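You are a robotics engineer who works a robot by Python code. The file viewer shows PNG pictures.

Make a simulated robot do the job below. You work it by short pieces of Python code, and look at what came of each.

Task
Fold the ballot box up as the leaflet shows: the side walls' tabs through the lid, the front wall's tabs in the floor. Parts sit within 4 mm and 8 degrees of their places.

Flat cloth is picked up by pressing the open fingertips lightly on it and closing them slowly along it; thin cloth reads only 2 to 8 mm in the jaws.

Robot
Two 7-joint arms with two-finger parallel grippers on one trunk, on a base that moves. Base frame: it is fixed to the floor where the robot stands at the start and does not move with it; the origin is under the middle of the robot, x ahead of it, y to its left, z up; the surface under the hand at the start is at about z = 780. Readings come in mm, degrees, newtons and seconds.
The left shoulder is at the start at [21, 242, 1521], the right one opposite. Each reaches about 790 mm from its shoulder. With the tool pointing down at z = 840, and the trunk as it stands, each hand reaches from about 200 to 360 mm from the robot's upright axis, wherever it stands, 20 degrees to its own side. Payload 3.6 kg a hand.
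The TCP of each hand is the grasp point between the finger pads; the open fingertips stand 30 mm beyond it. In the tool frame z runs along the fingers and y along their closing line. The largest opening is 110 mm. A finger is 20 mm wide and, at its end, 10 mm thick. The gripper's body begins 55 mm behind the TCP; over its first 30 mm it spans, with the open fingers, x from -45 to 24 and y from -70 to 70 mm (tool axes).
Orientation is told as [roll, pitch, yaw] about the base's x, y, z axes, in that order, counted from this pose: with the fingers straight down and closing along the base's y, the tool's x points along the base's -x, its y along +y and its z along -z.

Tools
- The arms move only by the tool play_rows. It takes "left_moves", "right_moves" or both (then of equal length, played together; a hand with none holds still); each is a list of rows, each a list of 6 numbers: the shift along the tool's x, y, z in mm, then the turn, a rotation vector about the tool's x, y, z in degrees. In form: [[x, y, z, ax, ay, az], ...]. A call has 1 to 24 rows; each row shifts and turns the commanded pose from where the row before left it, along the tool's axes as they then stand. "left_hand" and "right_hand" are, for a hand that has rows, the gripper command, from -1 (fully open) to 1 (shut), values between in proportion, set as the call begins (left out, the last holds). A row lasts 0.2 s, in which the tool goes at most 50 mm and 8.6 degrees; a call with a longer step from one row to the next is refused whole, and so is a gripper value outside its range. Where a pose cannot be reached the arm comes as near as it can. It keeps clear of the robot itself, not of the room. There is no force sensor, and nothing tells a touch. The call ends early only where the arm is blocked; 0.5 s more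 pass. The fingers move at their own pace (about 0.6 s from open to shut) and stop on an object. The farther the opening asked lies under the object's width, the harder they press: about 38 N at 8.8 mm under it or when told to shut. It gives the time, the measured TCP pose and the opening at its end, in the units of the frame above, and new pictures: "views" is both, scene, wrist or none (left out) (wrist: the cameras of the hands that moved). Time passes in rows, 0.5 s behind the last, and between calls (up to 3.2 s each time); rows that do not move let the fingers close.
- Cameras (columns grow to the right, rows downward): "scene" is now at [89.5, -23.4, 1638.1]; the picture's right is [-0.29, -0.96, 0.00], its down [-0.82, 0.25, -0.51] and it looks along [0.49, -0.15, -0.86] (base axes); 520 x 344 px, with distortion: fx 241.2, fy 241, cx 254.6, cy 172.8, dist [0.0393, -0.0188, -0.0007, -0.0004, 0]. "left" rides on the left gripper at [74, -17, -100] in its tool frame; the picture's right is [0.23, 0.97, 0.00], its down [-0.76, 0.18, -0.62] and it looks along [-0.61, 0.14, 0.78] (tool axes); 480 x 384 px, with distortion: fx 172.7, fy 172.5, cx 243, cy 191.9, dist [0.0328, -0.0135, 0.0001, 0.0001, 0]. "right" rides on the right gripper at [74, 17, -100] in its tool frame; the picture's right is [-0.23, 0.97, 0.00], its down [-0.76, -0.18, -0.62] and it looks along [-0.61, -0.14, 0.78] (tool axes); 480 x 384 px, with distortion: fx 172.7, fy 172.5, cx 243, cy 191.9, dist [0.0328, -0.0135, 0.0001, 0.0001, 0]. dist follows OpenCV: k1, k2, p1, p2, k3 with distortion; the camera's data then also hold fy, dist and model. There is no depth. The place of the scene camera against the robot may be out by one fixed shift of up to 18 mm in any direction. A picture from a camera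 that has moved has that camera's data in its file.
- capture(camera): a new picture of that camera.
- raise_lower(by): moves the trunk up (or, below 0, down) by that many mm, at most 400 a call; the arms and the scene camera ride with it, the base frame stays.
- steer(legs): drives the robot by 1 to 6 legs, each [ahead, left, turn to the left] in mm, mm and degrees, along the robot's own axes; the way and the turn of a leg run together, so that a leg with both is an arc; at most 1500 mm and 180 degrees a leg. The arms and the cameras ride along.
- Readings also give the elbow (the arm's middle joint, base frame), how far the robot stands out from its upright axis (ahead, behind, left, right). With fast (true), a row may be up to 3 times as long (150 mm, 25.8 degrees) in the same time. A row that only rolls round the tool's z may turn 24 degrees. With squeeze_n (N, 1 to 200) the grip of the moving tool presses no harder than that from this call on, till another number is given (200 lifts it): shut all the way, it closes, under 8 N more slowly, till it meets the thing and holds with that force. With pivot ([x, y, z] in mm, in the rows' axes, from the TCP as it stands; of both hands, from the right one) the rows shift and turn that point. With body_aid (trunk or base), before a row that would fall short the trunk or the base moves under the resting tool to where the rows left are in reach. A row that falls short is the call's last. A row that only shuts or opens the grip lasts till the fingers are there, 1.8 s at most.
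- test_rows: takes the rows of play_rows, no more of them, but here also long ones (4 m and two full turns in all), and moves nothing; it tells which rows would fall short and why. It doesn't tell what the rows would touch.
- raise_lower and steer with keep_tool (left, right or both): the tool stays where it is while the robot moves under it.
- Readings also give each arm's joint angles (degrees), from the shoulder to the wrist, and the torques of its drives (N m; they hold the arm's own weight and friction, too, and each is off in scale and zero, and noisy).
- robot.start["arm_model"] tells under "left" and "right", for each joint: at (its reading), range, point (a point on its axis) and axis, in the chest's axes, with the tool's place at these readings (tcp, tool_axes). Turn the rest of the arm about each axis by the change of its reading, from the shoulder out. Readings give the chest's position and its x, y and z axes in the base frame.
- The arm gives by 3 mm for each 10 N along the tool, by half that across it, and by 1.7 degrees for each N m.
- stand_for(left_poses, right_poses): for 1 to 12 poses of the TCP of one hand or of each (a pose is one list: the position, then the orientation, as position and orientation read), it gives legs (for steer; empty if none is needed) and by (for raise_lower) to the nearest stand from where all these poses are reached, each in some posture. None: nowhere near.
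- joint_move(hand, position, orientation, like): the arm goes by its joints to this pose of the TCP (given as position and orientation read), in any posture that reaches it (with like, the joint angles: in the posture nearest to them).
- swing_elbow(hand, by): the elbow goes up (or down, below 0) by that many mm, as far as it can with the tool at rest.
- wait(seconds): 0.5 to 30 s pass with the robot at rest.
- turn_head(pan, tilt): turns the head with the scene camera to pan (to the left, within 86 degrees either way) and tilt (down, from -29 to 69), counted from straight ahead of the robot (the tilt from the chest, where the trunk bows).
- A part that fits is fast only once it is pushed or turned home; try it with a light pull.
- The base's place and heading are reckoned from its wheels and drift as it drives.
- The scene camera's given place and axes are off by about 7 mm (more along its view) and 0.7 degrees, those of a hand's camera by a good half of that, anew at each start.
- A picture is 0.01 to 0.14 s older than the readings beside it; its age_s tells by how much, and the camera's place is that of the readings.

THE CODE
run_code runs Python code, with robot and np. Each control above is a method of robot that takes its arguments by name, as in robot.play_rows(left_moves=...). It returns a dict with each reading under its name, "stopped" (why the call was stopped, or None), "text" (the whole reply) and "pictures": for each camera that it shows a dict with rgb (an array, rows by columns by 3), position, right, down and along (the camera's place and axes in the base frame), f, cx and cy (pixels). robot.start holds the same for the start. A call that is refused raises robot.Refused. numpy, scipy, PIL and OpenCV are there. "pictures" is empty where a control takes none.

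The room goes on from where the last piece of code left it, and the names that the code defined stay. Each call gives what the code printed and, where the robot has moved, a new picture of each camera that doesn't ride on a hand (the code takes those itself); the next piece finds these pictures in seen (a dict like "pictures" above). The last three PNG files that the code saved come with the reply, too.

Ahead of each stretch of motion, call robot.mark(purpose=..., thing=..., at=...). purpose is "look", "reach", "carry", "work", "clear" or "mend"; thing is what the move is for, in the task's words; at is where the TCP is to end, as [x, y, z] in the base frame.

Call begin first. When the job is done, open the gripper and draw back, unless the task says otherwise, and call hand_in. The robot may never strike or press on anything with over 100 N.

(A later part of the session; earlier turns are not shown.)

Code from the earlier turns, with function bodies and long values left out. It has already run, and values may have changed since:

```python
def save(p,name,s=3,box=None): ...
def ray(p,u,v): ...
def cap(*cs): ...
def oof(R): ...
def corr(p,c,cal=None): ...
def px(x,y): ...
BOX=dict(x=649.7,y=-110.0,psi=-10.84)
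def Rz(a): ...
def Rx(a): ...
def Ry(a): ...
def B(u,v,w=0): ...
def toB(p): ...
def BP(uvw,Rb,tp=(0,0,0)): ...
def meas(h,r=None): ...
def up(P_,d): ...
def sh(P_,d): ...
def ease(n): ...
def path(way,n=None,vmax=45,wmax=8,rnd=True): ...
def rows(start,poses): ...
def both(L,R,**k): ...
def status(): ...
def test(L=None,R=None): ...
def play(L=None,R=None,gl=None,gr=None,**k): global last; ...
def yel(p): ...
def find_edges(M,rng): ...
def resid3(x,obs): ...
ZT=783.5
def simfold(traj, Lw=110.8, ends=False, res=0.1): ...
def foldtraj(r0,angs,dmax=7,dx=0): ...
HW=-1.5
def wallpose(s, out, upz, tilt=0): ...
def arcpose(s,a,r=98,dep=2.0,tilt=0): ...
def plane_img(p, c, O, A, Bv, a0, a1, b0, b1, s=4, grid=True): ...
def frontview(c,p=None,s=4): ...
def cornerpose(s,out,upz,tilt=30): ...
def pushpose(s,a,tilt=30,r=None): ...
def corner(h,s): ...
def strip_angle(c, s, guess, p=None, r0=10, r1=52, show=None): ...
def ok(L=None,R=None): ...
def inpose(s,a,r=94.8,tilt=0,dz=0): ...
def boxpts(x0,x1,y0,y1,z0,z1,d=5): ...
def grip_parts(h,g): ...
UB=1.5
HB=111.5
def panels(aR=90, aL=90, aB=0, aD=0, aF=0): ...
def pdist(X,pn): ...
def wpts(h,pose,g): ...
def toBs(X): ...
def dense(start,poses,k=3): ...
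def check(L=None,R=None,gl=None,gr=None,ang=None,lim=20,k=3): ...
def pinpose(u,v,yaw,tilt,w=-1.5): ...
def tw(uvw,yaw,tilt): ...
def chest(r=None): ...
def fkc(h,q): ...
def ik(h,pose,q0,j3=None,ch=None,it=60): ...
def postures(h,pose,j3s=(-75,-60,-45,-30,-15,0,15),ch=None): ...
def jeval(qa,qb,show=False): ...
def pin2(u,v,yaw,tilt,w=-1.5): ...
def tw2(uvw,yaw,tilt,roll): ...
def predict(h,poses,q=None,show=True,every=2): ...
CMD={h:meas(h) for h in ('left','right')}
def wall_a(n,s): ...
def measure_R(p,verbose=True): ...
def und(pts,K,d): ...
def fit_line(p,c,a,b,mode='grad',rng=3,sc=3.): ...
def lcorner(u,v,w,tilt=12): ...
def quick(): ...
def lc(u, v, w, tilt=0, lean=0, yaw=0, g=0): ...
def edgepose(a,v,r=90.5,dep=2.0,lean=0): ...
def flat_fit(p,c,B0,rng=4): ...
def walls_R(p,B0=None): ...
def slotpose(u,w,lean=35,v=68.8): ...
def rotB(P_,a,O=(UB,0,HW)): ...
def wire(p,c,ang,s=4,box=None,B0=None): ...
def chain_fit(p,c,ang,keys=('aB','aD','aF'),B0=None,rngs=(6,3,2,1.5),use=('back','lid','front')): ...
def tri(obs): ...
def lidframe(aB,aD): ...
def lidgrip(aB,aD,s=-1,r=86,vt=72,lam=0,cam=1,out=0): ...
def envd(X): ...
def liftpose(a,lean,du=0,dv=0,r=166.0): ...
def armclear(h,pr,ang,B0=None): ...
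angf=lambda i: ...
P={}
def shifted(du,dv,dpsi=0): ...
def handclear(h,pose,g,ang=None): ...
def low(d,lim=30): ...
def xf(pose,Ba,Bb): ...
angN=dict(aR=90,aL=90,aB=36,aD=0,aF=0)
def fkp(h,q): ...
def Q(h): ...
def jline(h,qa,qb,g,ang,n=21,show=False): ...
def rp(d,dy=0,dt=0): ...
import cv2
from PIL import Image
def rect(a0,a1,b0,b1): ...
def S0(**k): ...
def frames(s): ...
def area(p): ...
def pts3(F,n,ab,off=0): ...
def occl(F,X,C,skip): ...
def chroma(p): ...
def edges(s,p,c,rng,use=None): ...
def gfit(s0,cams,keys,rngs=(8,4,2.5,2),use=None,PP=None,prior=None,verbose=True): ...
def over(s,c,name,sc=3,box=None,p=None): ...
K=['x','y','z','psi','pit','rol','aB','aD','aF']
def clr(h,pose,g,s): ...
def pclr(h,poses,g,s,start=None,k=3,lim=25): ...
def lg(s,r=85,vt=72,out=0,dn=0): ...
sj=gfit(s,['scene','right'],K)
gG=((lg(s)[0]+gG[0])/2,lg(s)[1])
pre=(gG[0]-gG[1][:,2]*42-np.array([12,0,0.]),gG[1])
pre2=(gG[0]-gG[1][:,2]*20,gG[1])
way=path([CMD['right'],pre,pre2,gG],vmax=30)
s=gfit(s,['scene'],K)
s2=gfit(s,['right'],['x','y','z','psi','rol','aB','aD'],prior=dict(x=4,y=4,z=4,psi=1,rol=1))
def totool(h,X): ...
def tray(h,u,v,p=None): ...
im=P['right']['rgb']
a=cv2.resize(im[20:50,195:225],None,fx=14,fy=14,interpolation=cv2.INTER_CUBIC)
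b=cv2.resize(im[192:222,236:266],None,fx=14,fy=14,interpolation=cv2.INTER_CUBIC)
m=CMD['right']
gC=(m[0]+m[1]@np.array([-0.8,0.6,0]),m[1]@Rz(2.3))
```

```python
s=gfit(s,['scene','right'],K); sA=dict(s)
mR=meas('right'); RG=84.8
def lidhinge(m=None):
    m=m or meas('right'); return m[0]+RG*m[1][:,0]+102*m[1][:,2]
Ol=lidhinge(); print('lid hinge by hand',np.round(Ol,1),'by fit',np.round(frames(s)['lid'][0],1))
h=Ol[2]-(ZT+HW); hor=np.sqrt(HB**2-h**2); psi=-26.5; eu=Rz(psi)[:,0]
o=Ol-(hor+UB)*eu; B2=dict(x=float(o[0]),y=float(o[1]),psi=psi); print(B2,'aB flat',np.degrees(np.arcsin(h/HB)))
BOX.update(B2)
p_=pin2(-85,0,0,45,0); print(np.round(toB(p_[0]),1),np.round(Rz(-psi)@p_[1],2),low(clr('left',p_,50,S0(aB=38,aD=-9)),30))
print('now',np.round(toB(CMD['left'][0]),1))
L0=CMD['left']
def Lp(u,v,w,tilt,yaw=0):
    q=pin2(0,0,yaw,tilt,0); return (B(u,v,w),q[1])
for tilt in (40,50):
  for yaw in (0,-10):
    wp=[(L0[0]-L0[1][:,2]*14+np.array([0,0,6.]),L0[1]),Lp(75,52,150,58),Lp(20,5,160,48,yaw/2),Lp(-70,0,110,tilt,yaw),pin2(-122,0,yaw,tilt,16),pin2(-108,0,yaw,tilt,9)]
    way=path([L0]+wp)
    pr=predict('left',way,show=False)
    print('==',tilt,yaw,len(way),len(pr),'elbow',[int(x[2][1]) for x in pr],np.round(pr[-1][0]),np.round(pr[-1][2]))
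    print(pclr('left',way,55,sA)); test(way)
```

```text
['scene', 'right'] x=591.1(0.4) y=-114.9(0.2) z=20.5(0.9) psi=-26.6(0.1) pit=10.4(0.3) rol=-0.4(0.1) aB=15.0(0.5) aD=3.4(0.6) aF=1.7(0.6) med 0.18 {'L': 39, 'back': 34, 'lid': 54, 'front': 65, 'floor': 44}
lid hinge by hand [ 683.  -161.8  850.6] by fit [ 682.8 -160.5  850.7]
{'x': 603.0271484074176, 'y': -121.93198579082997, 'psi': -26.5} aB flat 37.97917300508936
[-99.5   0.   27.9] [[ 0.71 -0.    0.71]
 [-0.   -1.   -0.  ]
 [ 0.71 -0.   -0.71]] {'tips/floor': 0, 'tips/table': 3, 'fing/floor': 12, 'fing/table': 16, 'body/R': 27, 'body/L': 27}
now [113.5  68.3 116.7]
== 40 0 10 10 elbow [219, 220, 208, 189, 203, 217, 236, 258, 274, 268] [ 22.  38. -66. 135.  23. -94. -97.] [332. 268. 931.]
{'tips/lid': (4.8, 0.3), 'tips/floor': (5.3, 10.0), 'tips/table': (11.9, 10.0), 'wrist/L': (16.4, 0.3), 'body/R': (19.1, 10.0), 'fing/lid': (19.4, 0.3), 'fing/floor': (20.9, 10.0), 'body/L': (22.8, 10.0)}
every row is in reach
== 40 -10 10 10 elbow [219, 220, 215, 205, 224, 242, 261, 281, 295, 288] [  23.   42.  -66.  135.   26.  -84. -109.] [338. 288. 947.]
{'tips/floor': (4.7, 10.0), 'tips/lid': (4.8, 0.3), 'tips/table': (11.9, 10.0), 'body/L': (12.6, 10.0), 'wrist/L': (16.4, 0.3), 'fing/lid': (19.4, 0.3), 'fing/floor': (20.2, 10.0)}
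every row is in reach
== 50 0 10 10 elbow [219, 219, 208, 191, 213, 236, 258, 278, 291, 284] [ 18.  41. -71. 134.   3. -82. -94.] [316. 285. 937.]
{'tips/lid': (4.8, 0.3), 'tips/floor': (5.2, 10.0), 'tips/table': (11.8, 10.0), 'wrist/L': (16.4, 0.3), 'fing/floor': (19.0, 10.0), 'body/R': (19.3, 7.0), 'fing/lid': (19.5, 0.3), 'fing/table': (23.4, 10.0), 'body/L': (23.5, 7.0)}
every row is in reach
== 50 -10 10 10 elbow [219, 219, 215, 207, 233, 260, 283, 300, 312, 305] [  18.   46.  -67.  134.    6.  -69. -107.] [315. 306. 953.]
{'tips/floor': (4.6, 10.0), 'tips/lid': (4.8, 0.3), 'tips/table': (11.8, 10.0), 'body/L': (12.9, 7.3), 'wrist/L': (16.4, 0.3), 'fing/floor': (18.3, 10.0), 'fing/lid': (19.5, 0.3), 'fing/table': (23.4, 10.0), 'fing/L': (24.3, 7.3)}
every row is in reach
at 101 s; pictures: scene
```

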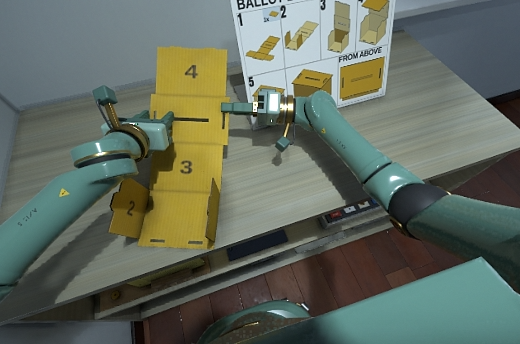

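```python
for tilt,yaw in [(40,0),(30,0),(20,0),(30,8),(20,5)]:
    wp=[(L0[0]-L0[1][:,2]*10+np.array([0,0,6.]),L0[1]),Lp(90,45,150,55,4),Lp(35,2,160,tilt+5,8),Lp(-55,0,125,tilt,yaw),pin2(-118,0,yaw,tilt,18),pin2(-108,0,yaw,tilt,9),pin2(-83,0,yaw,tilt,-1)]
    way=path([L0]+wp)
    pr=predict('left',way,show=False)
    print('==',tilt,yaw,len(way),len(pr),'elbow',[int(x[2][1]) for x in pr],np.round(pr[-1][0]),np.round(pr[-1][2]))
    print(pclr('left',way[:-1],52,sA))
    pp=pin2(-108,0,yaw,tilt,9)
    for j3 in (-50,-35,-20):
        r=ik('left',pp,pr[-1][0],j3)
        if r is not None: print('   ',j3,np.round(r[0]),np.round(r[2]))
```

```text
== 40 0 11 11 elbow [216, 201, 179, 152, 164, 190, 217, 242, 265, 260, 253] [  22.   35.  -64.  129.   24.  -91. -101.] [336. 253. 923.]
{'tips/floor': (-0.4, 10.0), 'tips/lid': (4.5, 0.3), 'tips/table': (8.0, 10.0), 'body/R': (14.8, 10.0), 'fing/floor': (15.2, 10.0), 'wrist/L': (16.8, 0.3), 'body/L': (18.9, 10.0), 'fing/lid': (19.2, 0.3), 'fing/table': (21.7, 10.0)}
    -50 [   6.   30.  -50.  135.   20.  -92. -114.] [265. 241. 902.]
    -35 [  -8.   16.  -35.  135.   17.  -88. -136.] [190. 183. 885.]
    -20 [ -20.   -8.  -20.  135.   15.  -82. -168.] [116.  67. 901.]
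== 30 0 12 12 elbow [216, 201, 180, 159, 134, 139, 162, 186, 212, 237, 235, 228] [  24.   29.  -58.  127.   41. -105. -102.] [347. 228. 914.]
{'tips/floor': (-0.3, 11.0), 'tips/lid': (4.5, 0.3), 'tips/table': (8.0, 11.0), 'body/R': (14.5, 11.0), 'fing/floor': (16.6, 11.0), 'wrist/L': (16.8, 0.3), 'body/L': (18.5, 11.0), 'fing/lid': (19.2, 0.3), 'fing/table': (23.6, 11.0)}
    -50 [  13.   27.  -50.  133.   39. -109. -108.] [301. 222. 899.]
    -35 [  -0.   13.  -35.  133.   32. -109. -128.] [226. 160. 876.]
    -20 [ -13.  -12.  -20.  133.   19. -103. -160.] [151.  41. 893.]
== 20 0 13 13 elbow [216, 200, 181, 163, 142, 120, 119, 141, 163, 177, 200, 200, 193] [  24.   22.  -51.  123.   57. -121. -101.] [351. 193. 903.]
{'tips/floor': (-0.0, 12.0), 'tips/lid': (4.6, 0.3), 'tips/table': (8.2, 12.0), 'body/R': (14.5, 12.0), 'wrist/L': (16.9, 0.3), 'fing/floor': (17.7, 12.0), 'body/L': (18.5, 12.0), 'fing/lid': (19.3, 0.3)}
    -50 [  21.   24.  -50.  129.   58. -125.  -98.] [336. 203. 901.]
    -35 [   7.   10.  -35.  129.   48. -130. -116.] [264. 140. 873.]
    -20 [  -5.  -14.  -20.  129.   27. -124. -149.] [191.  24. 887.]
== 30 8 12 12 elbow [216, 201, 180, 160, 134, 134, 148, 168, 198, 225, 224, 217] [  25.   28.  -60.  127.   40. -111.  -90.] [352. 218. 912.]
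{'tips/floor': (-1.2, 11.0), 'tips/lid': (4.5, 0.3), 'tips/table': (8.0, 11.0), 'body/R': (8.4, 11.0), 'fing/floor': (15.5, 11.0), 'wrist/L': (16.8, 0.3), 'fing/lid': (19.2, 0.3), 'body/L': (23.3, 11.0), 'fing/table': (23.6, 11.0)}
    -50 [  12.   23.  -50.  132.   36. -115. -100.] [292. 204. 891.]
    -35 [  -2.    8.  -35.  132.   25. -111. -123.] [212. 137. 874.]
    -20 [ -16.  -19.  -20.  132.    9.  -98. -160.] [136.   9. 907.]
== 20 5 13 13 elbow [216, 200, 181, 163, 142, 120, 117, 137, 158, 172, 196, 197, 190] [  25.   22.  -52.  123.   56. -123.  -94.] [354. 191. 903.]
{'tips/floor': (-0.6, 12.0), 'tips/lid': (4.6, 0.3), 'tips/table': (8.2, 12.0), 'body/R': (10.8, 12.0), 'wrist/L': (16.9, 0.3), 'fing/floor': (17.0, 12.0), 'fing/lid': (19.3, 0.3), 'body/L': (19.7, 12.0)}
    -50 [  20.   22.  -50.  129.   57. -128.  -93.] [333. 196. 898.]
    -35 [   6.    8.  -35.  129.   46. -131. -112.] [259. 131. 872.]
    -20 [  -6.  -17.  -20.  129.   22. -122. -148.] [185.  13. 891.]
at 101 s; pictures: none, as the robot has not moved
```

```python
tilt=24; vv=1.5
wp=[(L0[0]-L0[1][:,2]*10+np.array([0,0,6.]),L0[1]),Lp(90,45,150,55,4),Lp(35,4,160,tilt+5,5),Lp(-60,vv,130,tilt,0),pin2(-108,vv,0,tilt,45),pin2(-110,vv,0,tilt,16)]
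way=[L0,L0,L0,wp[0]]+path(wp)
pr=predict('left',way,show=False); print(len(way),[int(x[2][1]) for x in pr])
print(pclr('left',way,54,sA))
assert max(x[2][1] for x in pr)<224
ok(way)
robot.mark(purpose="reach",thing="floor of the ballot box",at=[float(x) for x in pin2(-86,vv,0,tilt,-2)[0]])
play(way,gl=54)
cap('scene','left','right')
s=gfit(sA,['scene','right'],K)
s2=gfit(s,['left'],['x','y','z','psi','pit','aR','aL'],use=('floor','R','L','back'),prior=dict(x=4,y=4,z=3,psi=1,pit=1))
over(s,'scene','s.png',4,(80,20,340,280)); over(s2,'left','l.png',2)
```

```text
15 [211, 211, 211, 217, 210, 191, 175, 157, 136, 136, 157, 178, 200, 217, 223]
{'tips/lid': (-0.4, 0.3), 'wrist/L': (12.1, 0.3), 'tips/floor': (12.6, 15.0), 'fing/lid': (14.3, 0.3), 'tips/table': (19.0, 15.0), 'body/R': (19.4, 15.0), 'body/L': (20.9, 15.0)}
every row is in reach
left pos [502.5 -68.8 830.5] box [-113.7    2.7   47. ] ori [0.1, 23.8, 153.4] err(box) [-0.1  1.2 -0.3] [-0.1  0.2 -0.1] grip 53.7
   q [23.6, 29.1, -55.2, 132.2, 54.0, -118.8, -96.0] tq [6.45, 2.18, 3.55, 5.92, -0.25, 0.01, 0.04] elbow [347.3, 228.3, 915.0]
right pos [ 704.  -286.2  892.1] box [ 163.7 -102.   108.6] ori [90.1, -29.0, -26.3] err(box) [ 0.8 -1.  -1.8] [-0.   0.2  0.2] grip 2.8
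   q [33.1, 18.0, -20.5, 70.8, 133.0, -67.6, -11.1] tq [13.03, 1.63, 3.27, 6.7, 0.81, 0.27, -0.01] elbow [331.5, -478.5, 922.2]
t 105.0 chest [198.8, -131.8, 1186.7] stopped None []
['scene', 'right'] x=591.6(0.6) y=-114.9(0.3) z=20.5(1.1) psi=-26.5(0.1) pit=10.9(0.4) rol=-0.2(0.1) aB=14.6(0.7) aD=3.2(0.7) aF=2.4(0.7) med 0.26 {'L': 8, 'back': 34, 'lid': 80, 'front': 64, 'floor': 26}
['left'] x=591.9(0.2) y=-116.9(0.3) z=19.7(0.5) psi=-26.5(0.1) pit=9.7(0.3) aR=88.0(0.3) aL=89.6(0.5) med 0.17 {'back': 3, 'floor': 9, 'R': 23, 'L': 13}
at 105 s; pictures: scene, s.png, l.png
```

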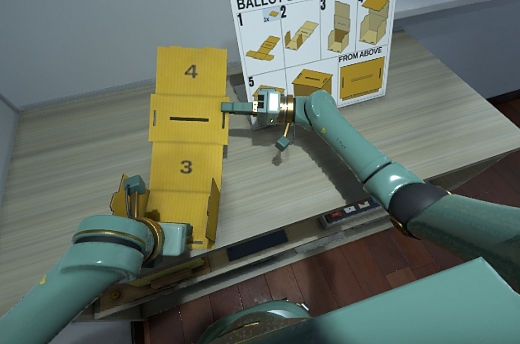

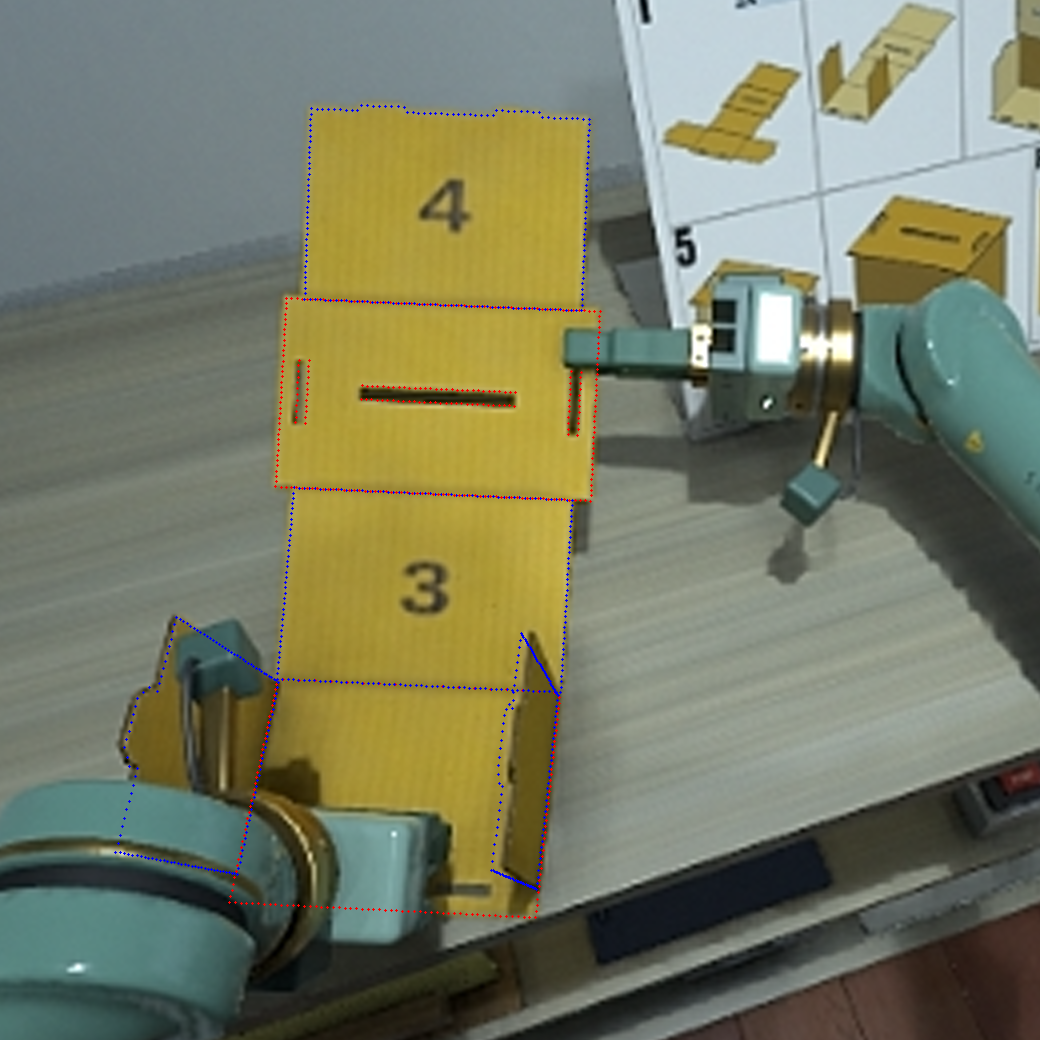

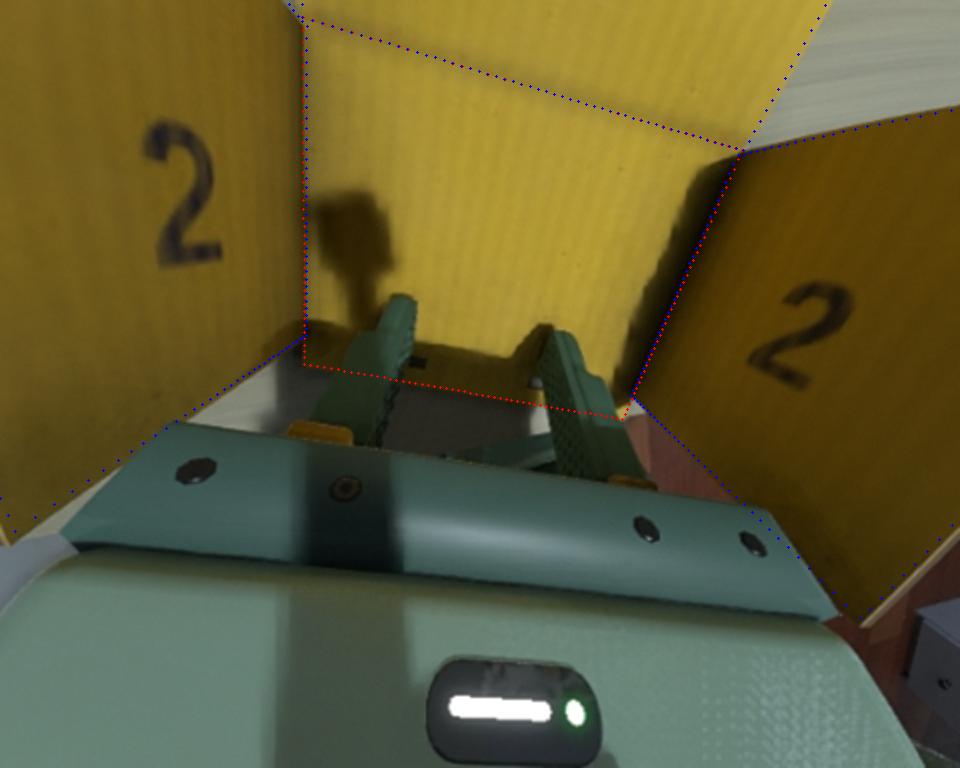

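```python
vv=1.0
way=[pin2(-104,vv,0,tilt,6.5),pin2(-97,vv,0,tilt,3.4),pin2(-90,vv,0,tilt,0.7),pin2(-85,vv,0,tilt,-1.2),pin2(-85,vv,0,tilt,-2.5)]
ok(way)
robot.mark(purpose="work",thing="floor of the ballot box",at=[float(x) for x in way[-1][0]])
play(way)
cap('scene','left','right')
s=gfit(S0(aB=38,aD=-9),['scene','right'],K)
s2=gfit(s,['left'],['x','y','z','psi','pit','aR','aL'],use=('floor','R','L','back'),prior=dict(x=4,y=4,z=3,psi=1,pit=1))
over(s,'scene','s.png',4,(80,20,340,280)); over(s2,'left','l.png',2)
```

```text
every row is in reach
left pos [523.1 -79.3 815.6] box [-90.6   2.5  32.1] ori [-0.1, 23.7, 153.3] err(box) [-2.   1.5  3.3] [ 0.1  0.3 -0.2] grip 53.7
   q [26.1, 27.4, -55.9, 126.1, 52.5, -113.9, -99.4] tq [5.68, 2.76, 2.7, 2.38, -0.53, 0.27, -0.05] elbow [357.7, 215.9, 913.9]
right pos [ 703.9 -286.5  891.8] box [ 163.7 -102.3  108.3] ori [89.9, -29.6, -26.3] err(box) [ 0.9 -1.3 -2.1] [-0.2 -0.4  0.1] grip 2.8
   q [33.1, 17.9, -20.4, 70.8, 132.8, -67.6, -11.6] tq [12.94, 0.78, 3.1, 7.36, 1.28, 0.27, 0.31] elbow [331.5, -478.5, 922.2]
t 106.1 chest [198.3, -131.8, 1186.8] stopped None []
['scene', 'right'] x=600.8(0.6) y=-119.7(0.3) z=2.7(1.1) psi=-26.6(0.1) pit=2.7(0.5) rol=-0.2(0.1) aB=33.0(0.8) aD=-5.7(0.7) aF=1.4(0.8) med 0.2 {'L': 12, 'back': 29, 'lid': 74, 'front': 64, 'floor': 27}
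['left'] x=600.0(0.2) y=-119.3(0.2) z=3.7(0.4) psi=-26.4(0.1) pit=2.1(0.2) aR=87.8(0.3) aL=88.9(0.4) med 0.22 {'back': 4, 'floor': 13, 'R': 17, 'L': 13}
at 106 s; pictures: scene, s.png, l.png
```

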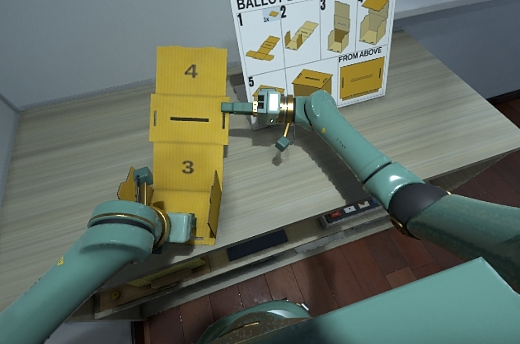

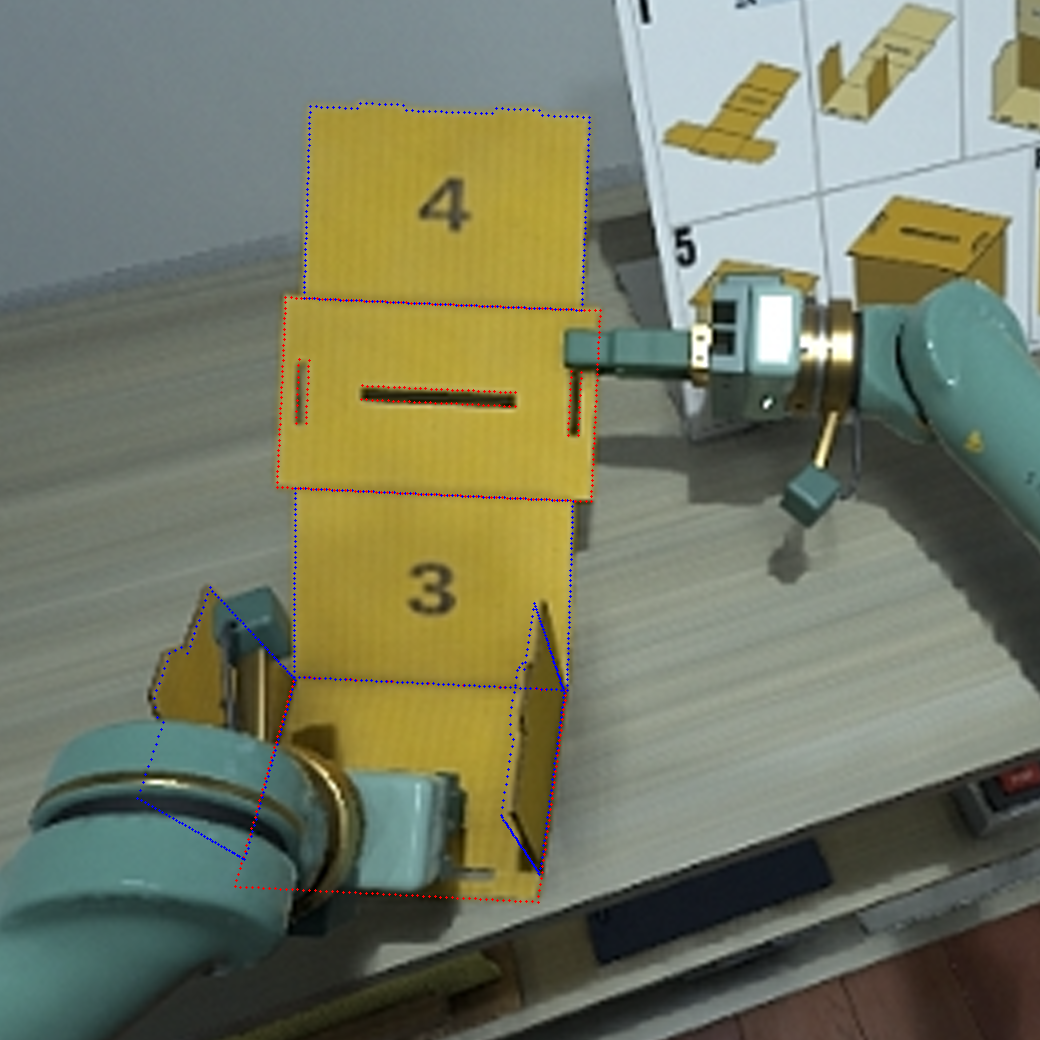

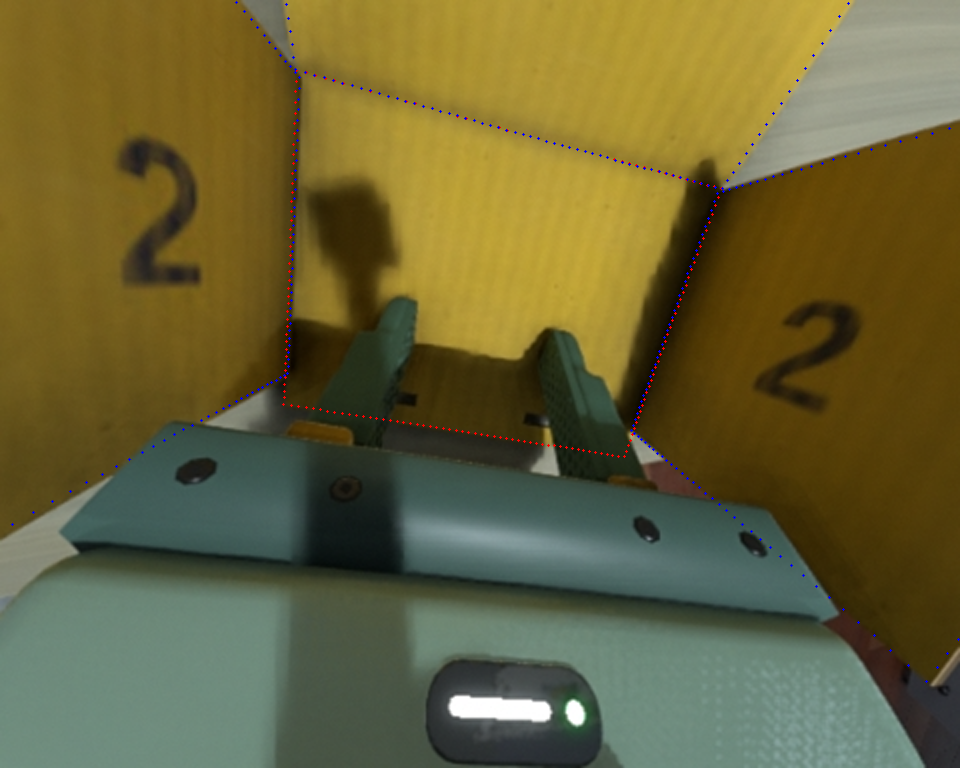

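```python
BOX.update(dict(x=600.2,y=-120.4,psi=-26.5))
def rpose(aB,aD,du=0,dw=0,dv=0,rad=0):
    # pose of the right TCP for these chain angles (flat floor at BOX)
    a=np.radians(aB); Rb=Rz(BOX['psi'])
    Ol=np.array([UB+(HB+rad)*np.cos(a)+du,dv,HW+(HB+rad)*np.sin(a)+dw])
    t=np.radians(aB+aD); d=np.array([np.cos(t),0,np.sin(t)]); ev=np.array([0,1.,0]); n=np.cross(d,ev)
    return (B(*(Ol+RG*d-102*ev)),Rb@np.c_[-d,n,ev])
Ob=toB(lidhinge(CMD['right'])); Om=toB(lidhinge()); print('cmd hinge',np.round(Ob,1),'meas',np.round(Om,1))
a0=np.degrees(np.arctan2(Ob[2]-HW,Ob[0]-UB)); r0=np.hypot(Ob[2]-HW,Ob[0]-UB)-HB; print(a0,r0)
t0_=-oof(CMD['right'][1])[1]
way=[]
for e in ease(11):
    a=a0+(89-a0)*e; k=min(1,e*2.5)
    way.append(rpose(a,(t0_-a0)*(1-k),dv=Ob[1],rad=r0*(1-k)+2.0*k))
pr=predict('right',way,show=False); print([np.round(x[0]).astype(int).tolist() for x in pr[::5]],np.round(pr[-1][2]))
print(pclr('right',way,3,lambda i:S0(aB=a0+(89-a0)*np.interp(i,range(12),np.r_[0,ease(11)])),lim=30))
check(None,way,54,3,dict(angN,aR=90,aB=0),40)
ok(None,way)
robot.mark(purpose="work",thing="back wall",at=[float(x) for x in way[-1][0]])
play(None,way)
cap('scene','left','right')
s=gfit(S0(aB=89),['scene','right'],K)
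s2=gfit(s,['left'],['x','y','z','psi','pit','aR','aL'],use=('floor','R','L','back'),prior=dict(x=4,y=4,z=3,psi=1,pit=1))
over(s,'scene','s.png',4,(60,20,340,280)); over(s2,'left','l.png',2); over(s,'right','r.png',2)
```

```text
cmd hinge [91.9  0.9 69.3] meas [92.9 -0.6 66.3]
38.04959690158091 3.2983061637312403
[[32, 18, -20, 74, 131, -66, -13], [20, 20, -18, 104, 114, -58, -27], [10, 19, -18, 120, 101, -56, -41]] [ 215. -471.  887.]
{'tips/lid': (-1.5, 2.7), 'fing/lid': (-1.5, 4.3), 'tips/front': (11.0, 1.0), 'fing/front': (12.6, 0.3), 'body/leaflet': (28.2, 0.3)}
{'left tips floor': (-1.5, 0.3), 'left tips table': (0.5, 11.0), 'left fing floor': (13.7, 0.3), 'left fing R': (33.9, 11.0), 'left fing L': (32.1, 0.3), 'left fing table': (16.9, 0.3), 'left body R': (18.9, 11.0), 'left body Rtab': (30.1, 11.0), 'left body L': (17.1, 0.3), 'left body Ltab': (29.0, 11.0), 'right body leaflet': (28.2, 0.3), 'hands': (76.1, 11.0)}
every row is in reach
left pos [524.2 -79.8 814.6] box [-86.1   2.4  31.1] ori [0.0, 24.0, 153.3] err(box) [-0.8  1.5  2.3] [-0.  -0.  -0.2] grip 53.7
   q [26.1, 27.4, -56.0, 125.9, 51.9, -113.3, -99.7] tq [5.29, 1.9, 2.34, 3.66, 0.07, 0.03, 0.05] elbow [360.8, 218.8, 913.6]
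right pos [ 558.5 -213.3  982.2] box [   4.1 -101.7  198.7] ori [85.2, -89.2, -21.8] err(box) [-0.8 -0.7  1.9] [-0.1 -0.2 -0.1] grip 2.8
   q [9.6, 19.8, -17.8, 121.0, 101.2, -55.4, -40.3] tq [7.41, 0.53, 1.84, 7.5, 1.05, 0.77, 0.22] elbow [215.3, -473.6, 890.4]
t 108.7 chest [198.4, -132.0, 1186.7] stopped None []
['scene', 'right'] x=602.2(0.5) y=-120.4(0.3) z=1.9(0.3) psi=-26.6(0.1) pit=1.9(0.3) rol=-0.1(0.1) aB=87.8(0.2) aD=-0.2(0.4) aF=1.0(0.4) med 0.29 {'L': 20, 'back': 22, 'lid': 119, 'front': 66, 'floor': 28, 'R': 4}
['left'] x=602.9(0.2) y=-118.7(0.4) z=5.4(1.1) psi=-25.7(0.1) pit=1.6(0.3) aR=87.1(0.4) aL=88.0(0.5) med 0.15 {'back': 6, 'floor': 15, 'R': 12, 'L': 10}
at 109 s; pictures: scene, s.png, l.png, r.png
```

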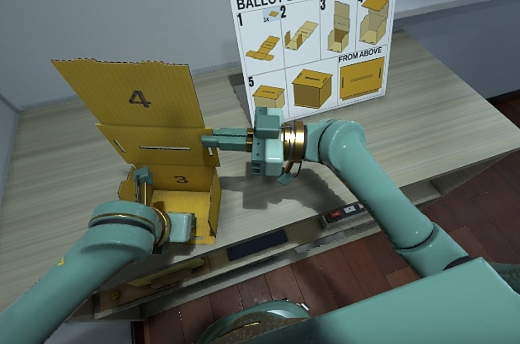

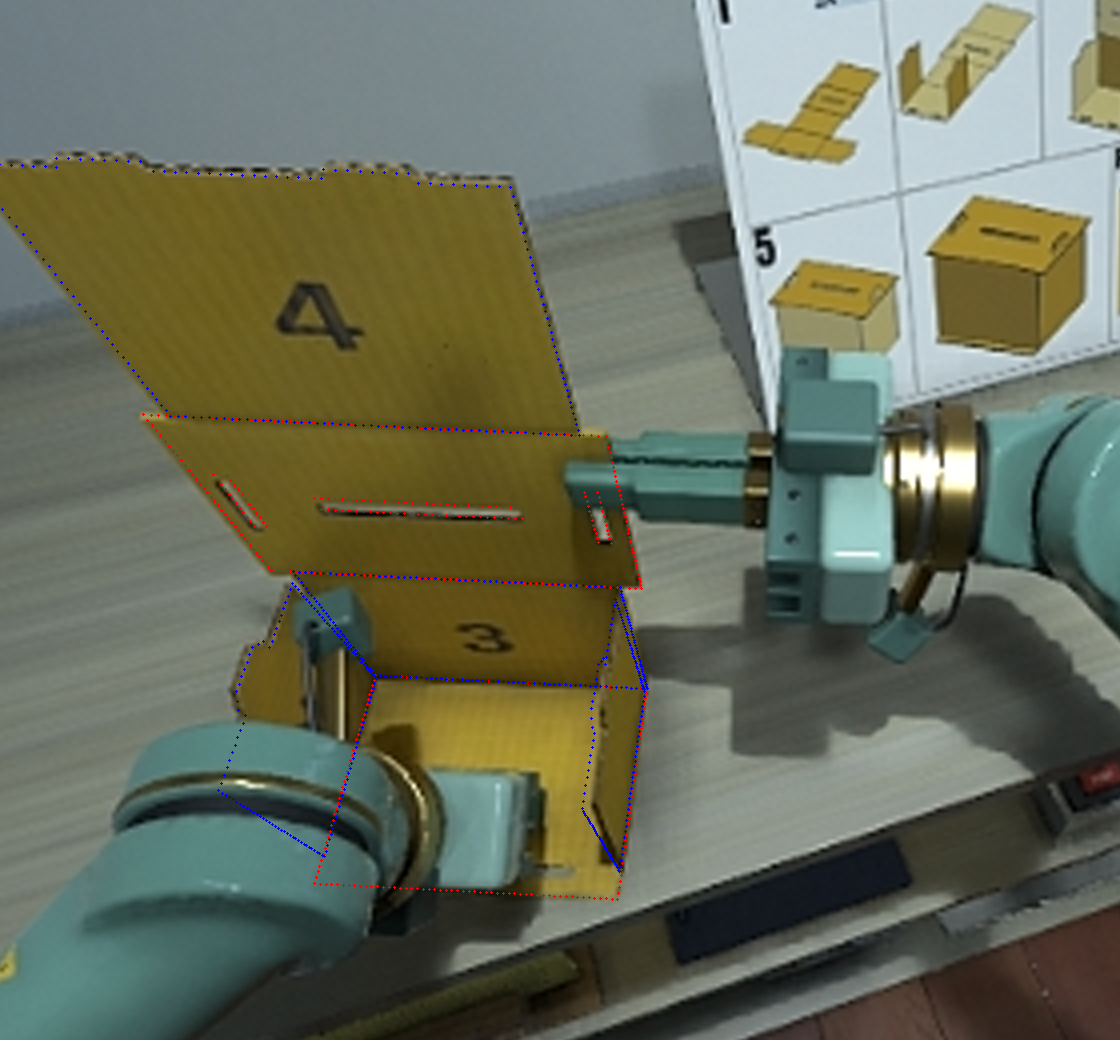

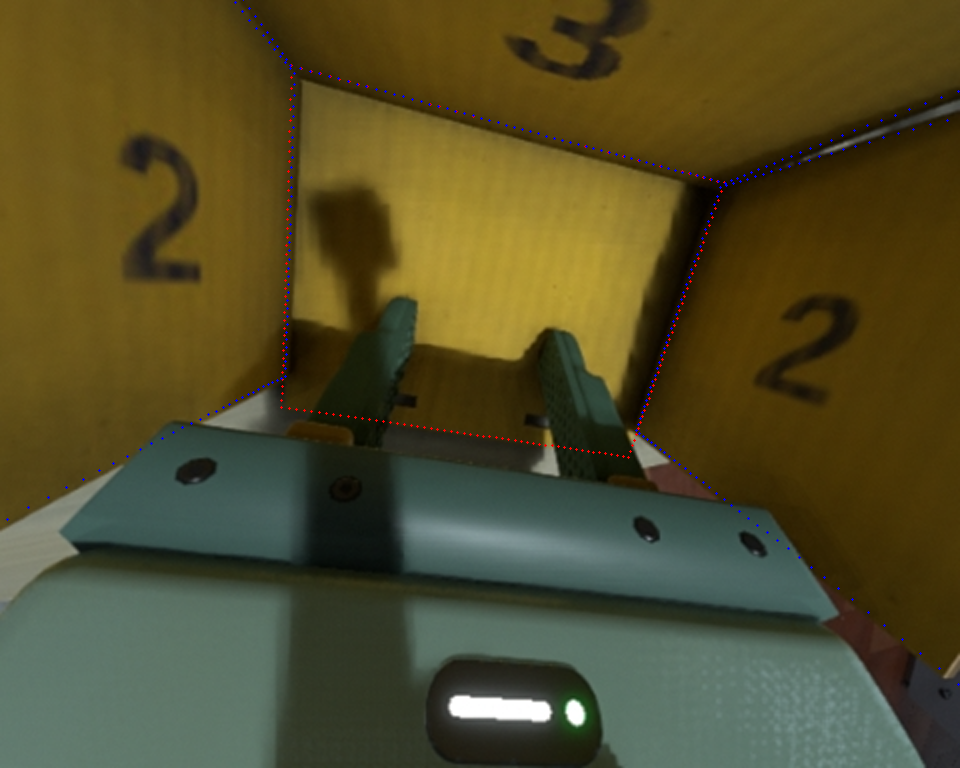

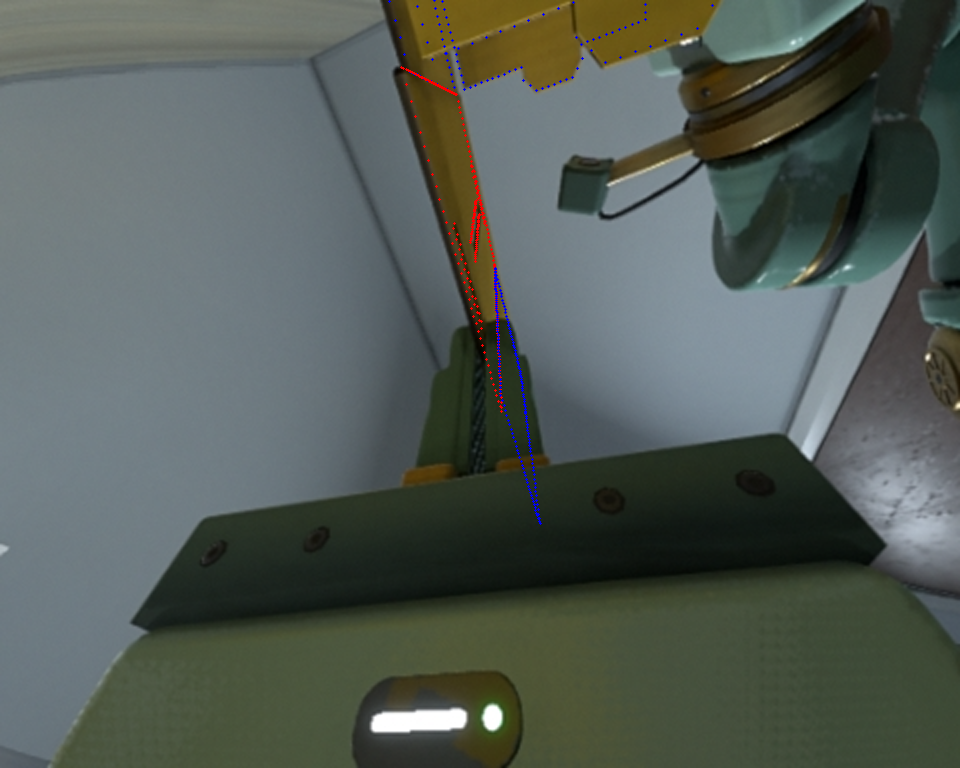

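```python
m=CMD['right']
tg=(m[0]+Rz(BOX['psi'])@np.array([1.0,0,-4.5]),m[1])
robot.mark(purpose="work",thing="back wall",at=[float(x) for x in tg[0]])
play(None,[((m[0]+tg[0])/2,m[1]),tg])
cap('scene','left','right')
s=gfit(S0(aB=89,x=602,y=-120.4),['scene','right'],K)
s1=gfit(s,['scene'],K+['aL'])
s2=gfit(s,['left'],['x','y','z','psi','pit','aR','aL'],use=('floor','R','L','back'),prior=dict(x=4,y=4,z=3,psi=1,pit=1))
save(P['scene'],'s.png',5,(90,130,290,270)); save(P['left'],'l.png',2); save(P['right'],'r.png',4,(160,0,400,100))
```

```text
left pos [524.3 -79.8 814.2] box [-86.    2.5  30.7] ori [0.0, 24.0, 153.4] err(box) [-0.7  1.6  1.9] [-0.  -0.  -0.1] grip 53.7
   q [26.1, 27.4, -56.0, 125.8, 51.8, -113.1, -99.8] tq [5.49, 2.35, 2.15, 3.87, 0.05, 0.3, -0.04] elbow [360.8, 218.8, 913.6]
right pos [ 559.9 -214.5  979.7] box [   5.9 -102.2  196.2] ori [94.4, -89.2, -30.8] err(box) [-0.  -1.1  3.9] [ 0.1 -0.2  0.1] grip 2.8
   q [9.7, 19.8, -17.8, 120.3, 102.1, -55.5, -41.3] tq [3.99, 1.66, 0.83, 3.32, -0.1, -0.34, 0.09] elbow [217.8, -473.9, 888.4]
t 109.4 chest [198.8, -130.6, 1187.2] stopped None []
['scene', 'right'] x=602.1(0.5) y=-120.4(0.3) z=0.9(0.3) psi=-26.6(0.1) pit=1.5(0.3) rol=0.0(0.1) aB=88.0(0.2) aD=-0.0(0.4) aF=0.8(0.4) med 0.27 {'L': 20, 'back': 21, 'lid': 121, 'front': 67, 'floor': 29, 'R': 5}
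['scene'] x=602.6(0.6) y=-119.0(0.5) z=-1.6(0.7) psi=-25.8(0.2) pit=0.5(0.8) rol=0.1(0.1) aB=87.5(0.6) aD=1.5(0.9) aF=0.5(0.7) aL=90.2(0.3) med 0.16 {'L': 8, 'back': 16, 'lid': 64, 'front': 59, 'floor': 29}
['left'] x=602.9(0.2) y=-118.9(0.4) z=3.4(1.2) psi=-25.7(0.1) pit=0.7(0.3) aR=87.6(0.3) aL=88.1(0.5) med 0.18 {'back': 5, 'floor': 15, 'R': 12, 'L': 10}
at 109 s; pictures: scene, s.png, l.png, r.png
```

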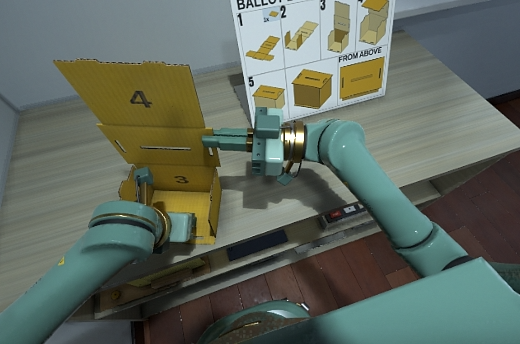

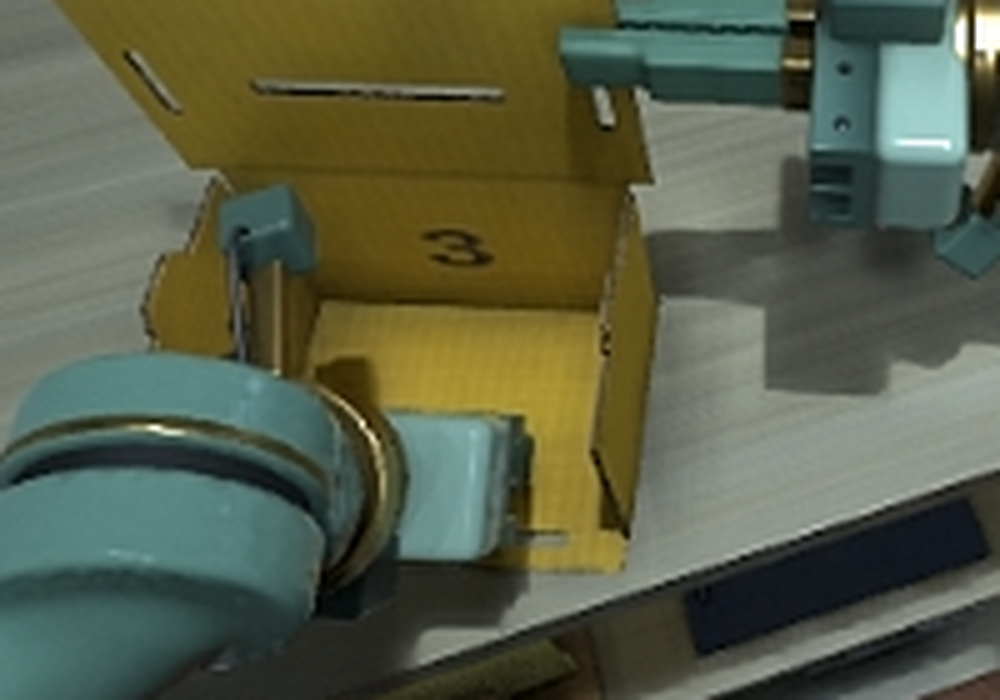

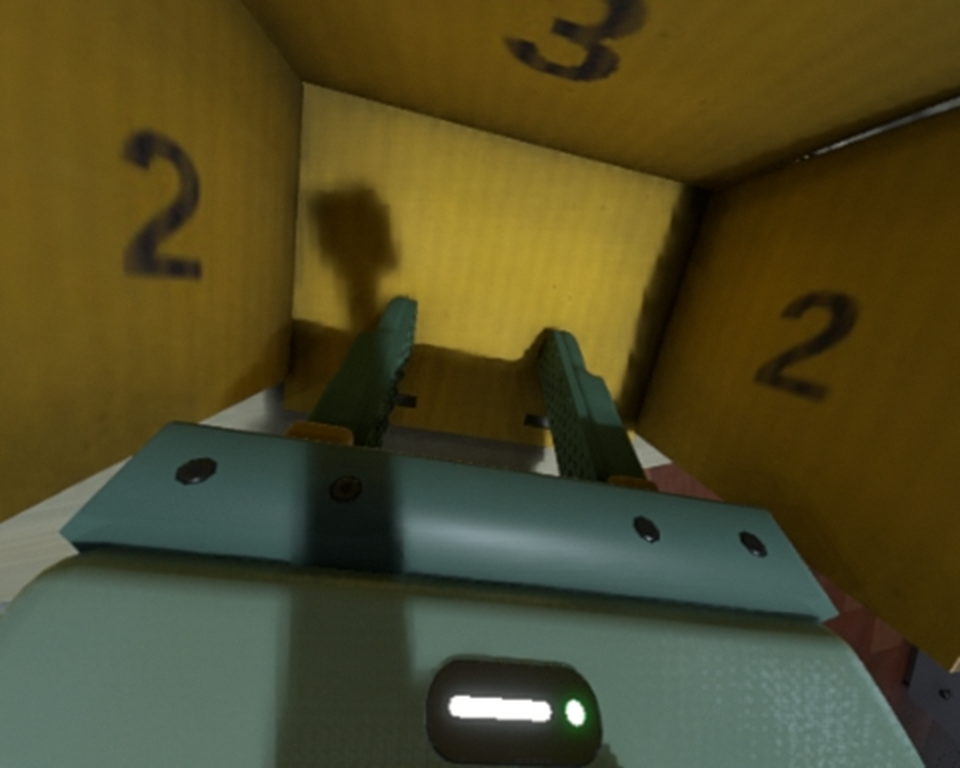

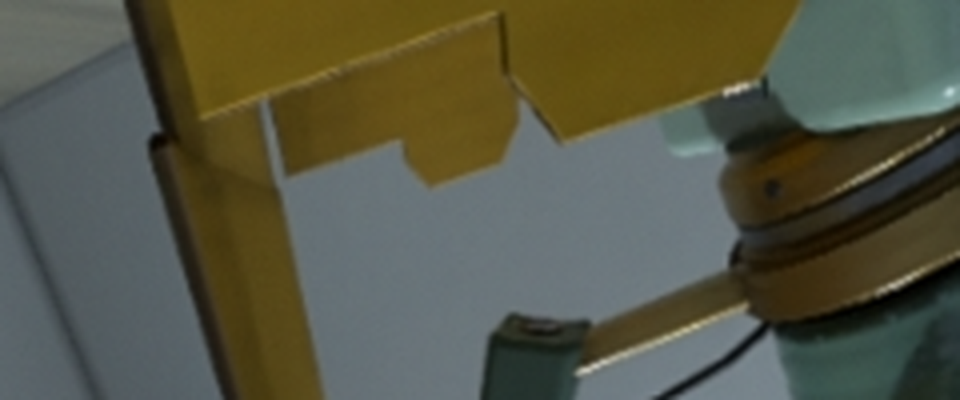

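```python
BOX.update(dict(x=602.3,y=-120.0,psi=-26.4))
sU=S0(aB=88.5,aD=1,aR=87.5)
print(np.round(toB(lidhinge()),1))
def Ltip(u,v,w,tilt,yaw=0):
    R_=pin2(0,0,yaw,tilt,0)[1]; return (B(u,v,w)-30*R_[:,2],R_)
def hh(pl,gl,pr_,gr):
    from scipy.spatial import cKDTree
    A=np.vstack(list(wpts('left',pl,gl).values())); Bq=np.vstack(list(wpts('right',pr_,gr).values()))
    return float(cKDTree(A).query(Bq)[0].min())
L0=CMD['left']
for tl in (15,25,35):
    wp=[up(L0,15),Ltip(-92,2,60,22),Ltip(-98,0,135,tl),Ltip(-100,-60,140,tl),Ltip(-98,-106,130,tl),Ltip(-96,-106,100,tl)]
    way=[up(L0,5)]+path([up(L0,5)]+wp)
    pr=predict('left',way,show=False)
    print('==',tl,len(way),len(pr),'elbow',[int(x[2][1]) for x in pr],np.round(pr[-1][0]),np.round(pr[-1][2]))
    print(pclr('left',way,20,sU), 'hands',round(hh(way[-1],0,CMD['right'],3))); test(way)
```

```text
[  2.9  -1.4 111.5]
== 15 9 9 elbow [215, 212, 205, 188, 195, 161, 121, 103, 104] [  51.    9.  -71.  127.  109. -163.  -37.] [462. 105. 959.]
{'tips/floor': (-1.0, 0.3), 'tips/R': (-0.3, 9.0), 'tips/table': (2.2, 0.3), 'fing/R': (5.1, 9.0), 'fing/floor': (15.4, 0.3), 'body/L': (16.7, 0.3), 'fing/table': (18.6, 0.3), 'body/R': (21.0, 0.3)} hands 38
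every row is in reach
== 25 9 9 elbow [215, 212, 205, 193, 194, 166, 127, 109, 107] [  40.    8.  -70.  133.   90. -165.  -45.] [415. 108. 922.]
{'tips/floor': (-1.0, 0.3), 'tips/R': (-0.3, 8.7), 'tips/table': (2.2, 0.3), 'fing/R': (3.7, 9.0), 'fing/floor': (15.4, 0.3), 'body/L': (16.7, 0.3), 'fing/table': (18.6, 0.3), 'body/R': (21.0, 0.3)} hands 57
left hand would fall short: row 8, 9 (row 8: the arm would meet the robot's body; short by 17.0 mm and 0.0 degrees; the last pose is in reach with the trunk moved by 50.0 mm; with body_aid the robot looks for a place from which the rows are in reach)
== 35 9 9 elbow [215, 212, 205, 205, 197, 143, 104, 112, 127] [  37.   12.  -76.  136.   61. -148.  -60.] [403. 128. 915.]
{'tips/floor': (-1.0, 0.3), 'tips/R': (-0.3, 9.0), 'tips/table': (2.2, 0.3), 'fing/R': (3.1, 9.0), 'fing/floor': (15.4, 0.3), 'body/L': (16.7, 0.3), 'fing/table': (18.6, 0.3), 'body/R': (21.0, 0.3)} hands 68
left hand would fall short: row 5, 7, 8 (row 5: joint 4 at its end (1 is at the shoulder); short by 24.0 mm and 4.0 degrees; the last pose is in reach with the trunk moved by 100.0 mm; with body_aid the robot looks for a place from which the rows are in reach)
at 109 s; pictures: scene
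```

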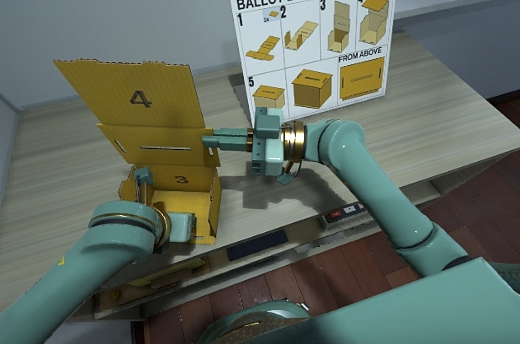

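```python
def Lor(tilt,yaw=0,roll=0):
    return Rz(BOX['psi'])@Rx(roll)@Rz(-BOX['psi'])@pin2(0,0,yaw,tilt,0)[1]
def Ltip(u,v,w,tilt,yaw=0,roll=0):
    R_=Lor(tilt,yaw,roll); return (B(u,v,w)-30*R_[:,2],R_)
def camb(pose,h='left'): return toB(pose[0]+pose[1]@np.array([74,-17 if h=='left' else 17,-100.]))
for tl,yw,rl,vt in [(20,-20,0,-103),(28,-30,0,-103),(20,-35,0,-103),(20,0,-12,-103),(22,-15,-8,-103),(20,-10,0,-78)]:
    wp=[up(L0,15),Ltip(-90,2,60,20),Ltip(-92,0,135,tl-3,yw*.3),Ltip(-97,vt*.55,140,tl,yw*.7,rl*.7),Ltip(-98,vt,135,tl,yw,rl),Ltip(-96,vt,100,tl,yw,rl)]
    way=[up(L0,5)]+path([up(L0,5)]+wp)
    pr=predict('left',way,show=False)
    print('==',tl,yw,rl,len(way),len(pr),'elbow',max(int(x[2][1]) for x in pr),np.round(pr[-1][0]),'max j4,j6',round(max(x[0][3] for x in pr)),round(min(x[0][5] for x in pr)),'cam',np.round(camb(way[-1])),'hands',round(hh(way[-1],0,CMD['right'],3))); test(way)
```

```text
== 20 -20 0 9 9 elbow 215 [  31.    6.  -56.  132.   96. -168.  -73.] max j4,j6 138 -168 cam [-67. -96. 247.] hands 45
every row is in reach
== 28 -30 0 9 9 elbow 215 [  26.   11.  -53.  137.   71. -139. -110.] max j4,j6 143 -151 cam [-84. -90. 250.] hands 53
every row is in reach
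== 20 -35 0 10 10 elbow 215 [  25.    3.  -48.  132.   98. -169.  -94.] max j4,j6 138 -169 cam [ -66. -103.  247.] hands 37
every row is in reach
== 20 0 -12 9 9 elbow 215 [  19.    0.  -46.  134.   82. -161.  -72.] max j4,j6 139 -165 cam [-71. -56. 241.] hands 52
every row is in reach
== 22 -15 -8 9 9 elbow 215 [  16.   -0.  -44.  135.   75. -155.  -97.] max j4,j6 140 -163 cam [-72. -71. 245.] hands 53
every row is in reach
== 20 -10 0 9 9 elbow 215 [  35.   11.  -58.  134.   98. -167.  -61.] max j4,j6 138 -167 cam [-68. -66. 247.] hands 53
every row is in reach
at 109 s; pictures: scene
```

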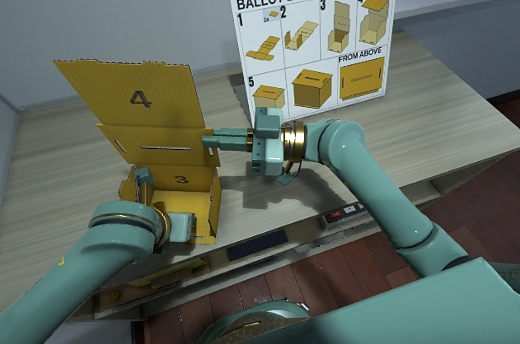

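```python
m=CMD['right']; tg=up(m,-1.2)
wl=[L0,up(L0,5),up(L0,20),Ltip(-90,2,55,22,-3)]
ok(wl,[tg]*4)
robot.mark(purpose="clear",thing="floor of the ballot box",at=[float(x) for x in wl[-1][0]])
play(wl,[tg]*4)
cap('scene','left','right')
s=gfit(sU,['scene','right'],K)
s2=gfit(s,['left'],['x','y','z','psi','pit','aR','aL'],use=('floor','R','L','back'),prior=dict(x=4,y=4,z=3,psi=1,pit=1))
save(P['scene'],'s.png',4,(40,40,320,280)); save(P['left'],'l.png',2); save(P['right'],'r.png',4,(160,0,400,100))
```

```text
every row is in reach
left pos [513.3 -70.8 867.7] box [-101.6    4.5   84.2] ori [-0.2, 21.9, 150.3] err(box) [-0.4  1.9  1.4] [ 0.2  0.1 -0.2] grip 53.7
   q [28.5, 26.6, -51.7, 133.9, 68.9, -131.1, -91.8] tq [7.71, 1.36, 3.76, 4.99, -0.24, -0.06, 0.04] elbow [371.7, 215.5, 918.4]
right pos [ 560.  -214.3  979.5] box [   4.  -103.3  196. ] ori [112.9, -89.2, -49.6] err(box) [-0.  -0.9  4.9] [ 0.3 -0.3 -0.2] grip 2.8
   q [9.6, 19.6, -17.7, 120.1, 102.4, -55.5, -42.0] tq [3.12, 2.75, 0.33, 3.23, -0.34, -0.55, 0.12] elbow [213.6, -472.4, 887.1]
t 110.6 chest [197.6, -130.3, 1187.3] stopped None []
['scene', 'right'] x=602.5(0.4) y=-119.6(0.3) z=-0.8(0.3) psi=-26.6(0.1) pit=0.4(0.2) rol=-0.1(0.1) aB=88.1(0.2) aD=1.0(0.4) aF=0.6(0.4) med 0.26 {'L': 15, 'back': 10, 'lid': 113, 'front': 67, 'floor': 33, 'R': 5}
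['left'] x=601.1(0.2) y=-118.7(0.3) z=-3.4(0.3) psi=-26.0(0.1) pit=-0.3(0.1) aR=87.9(0.2) aL=89.0(0.2) med 0.28 {'back': 11, 'floor': 16, 'R': 42, 'L': 22}
at 111 s; pictures: scene, s.png, l.png, r.png
```

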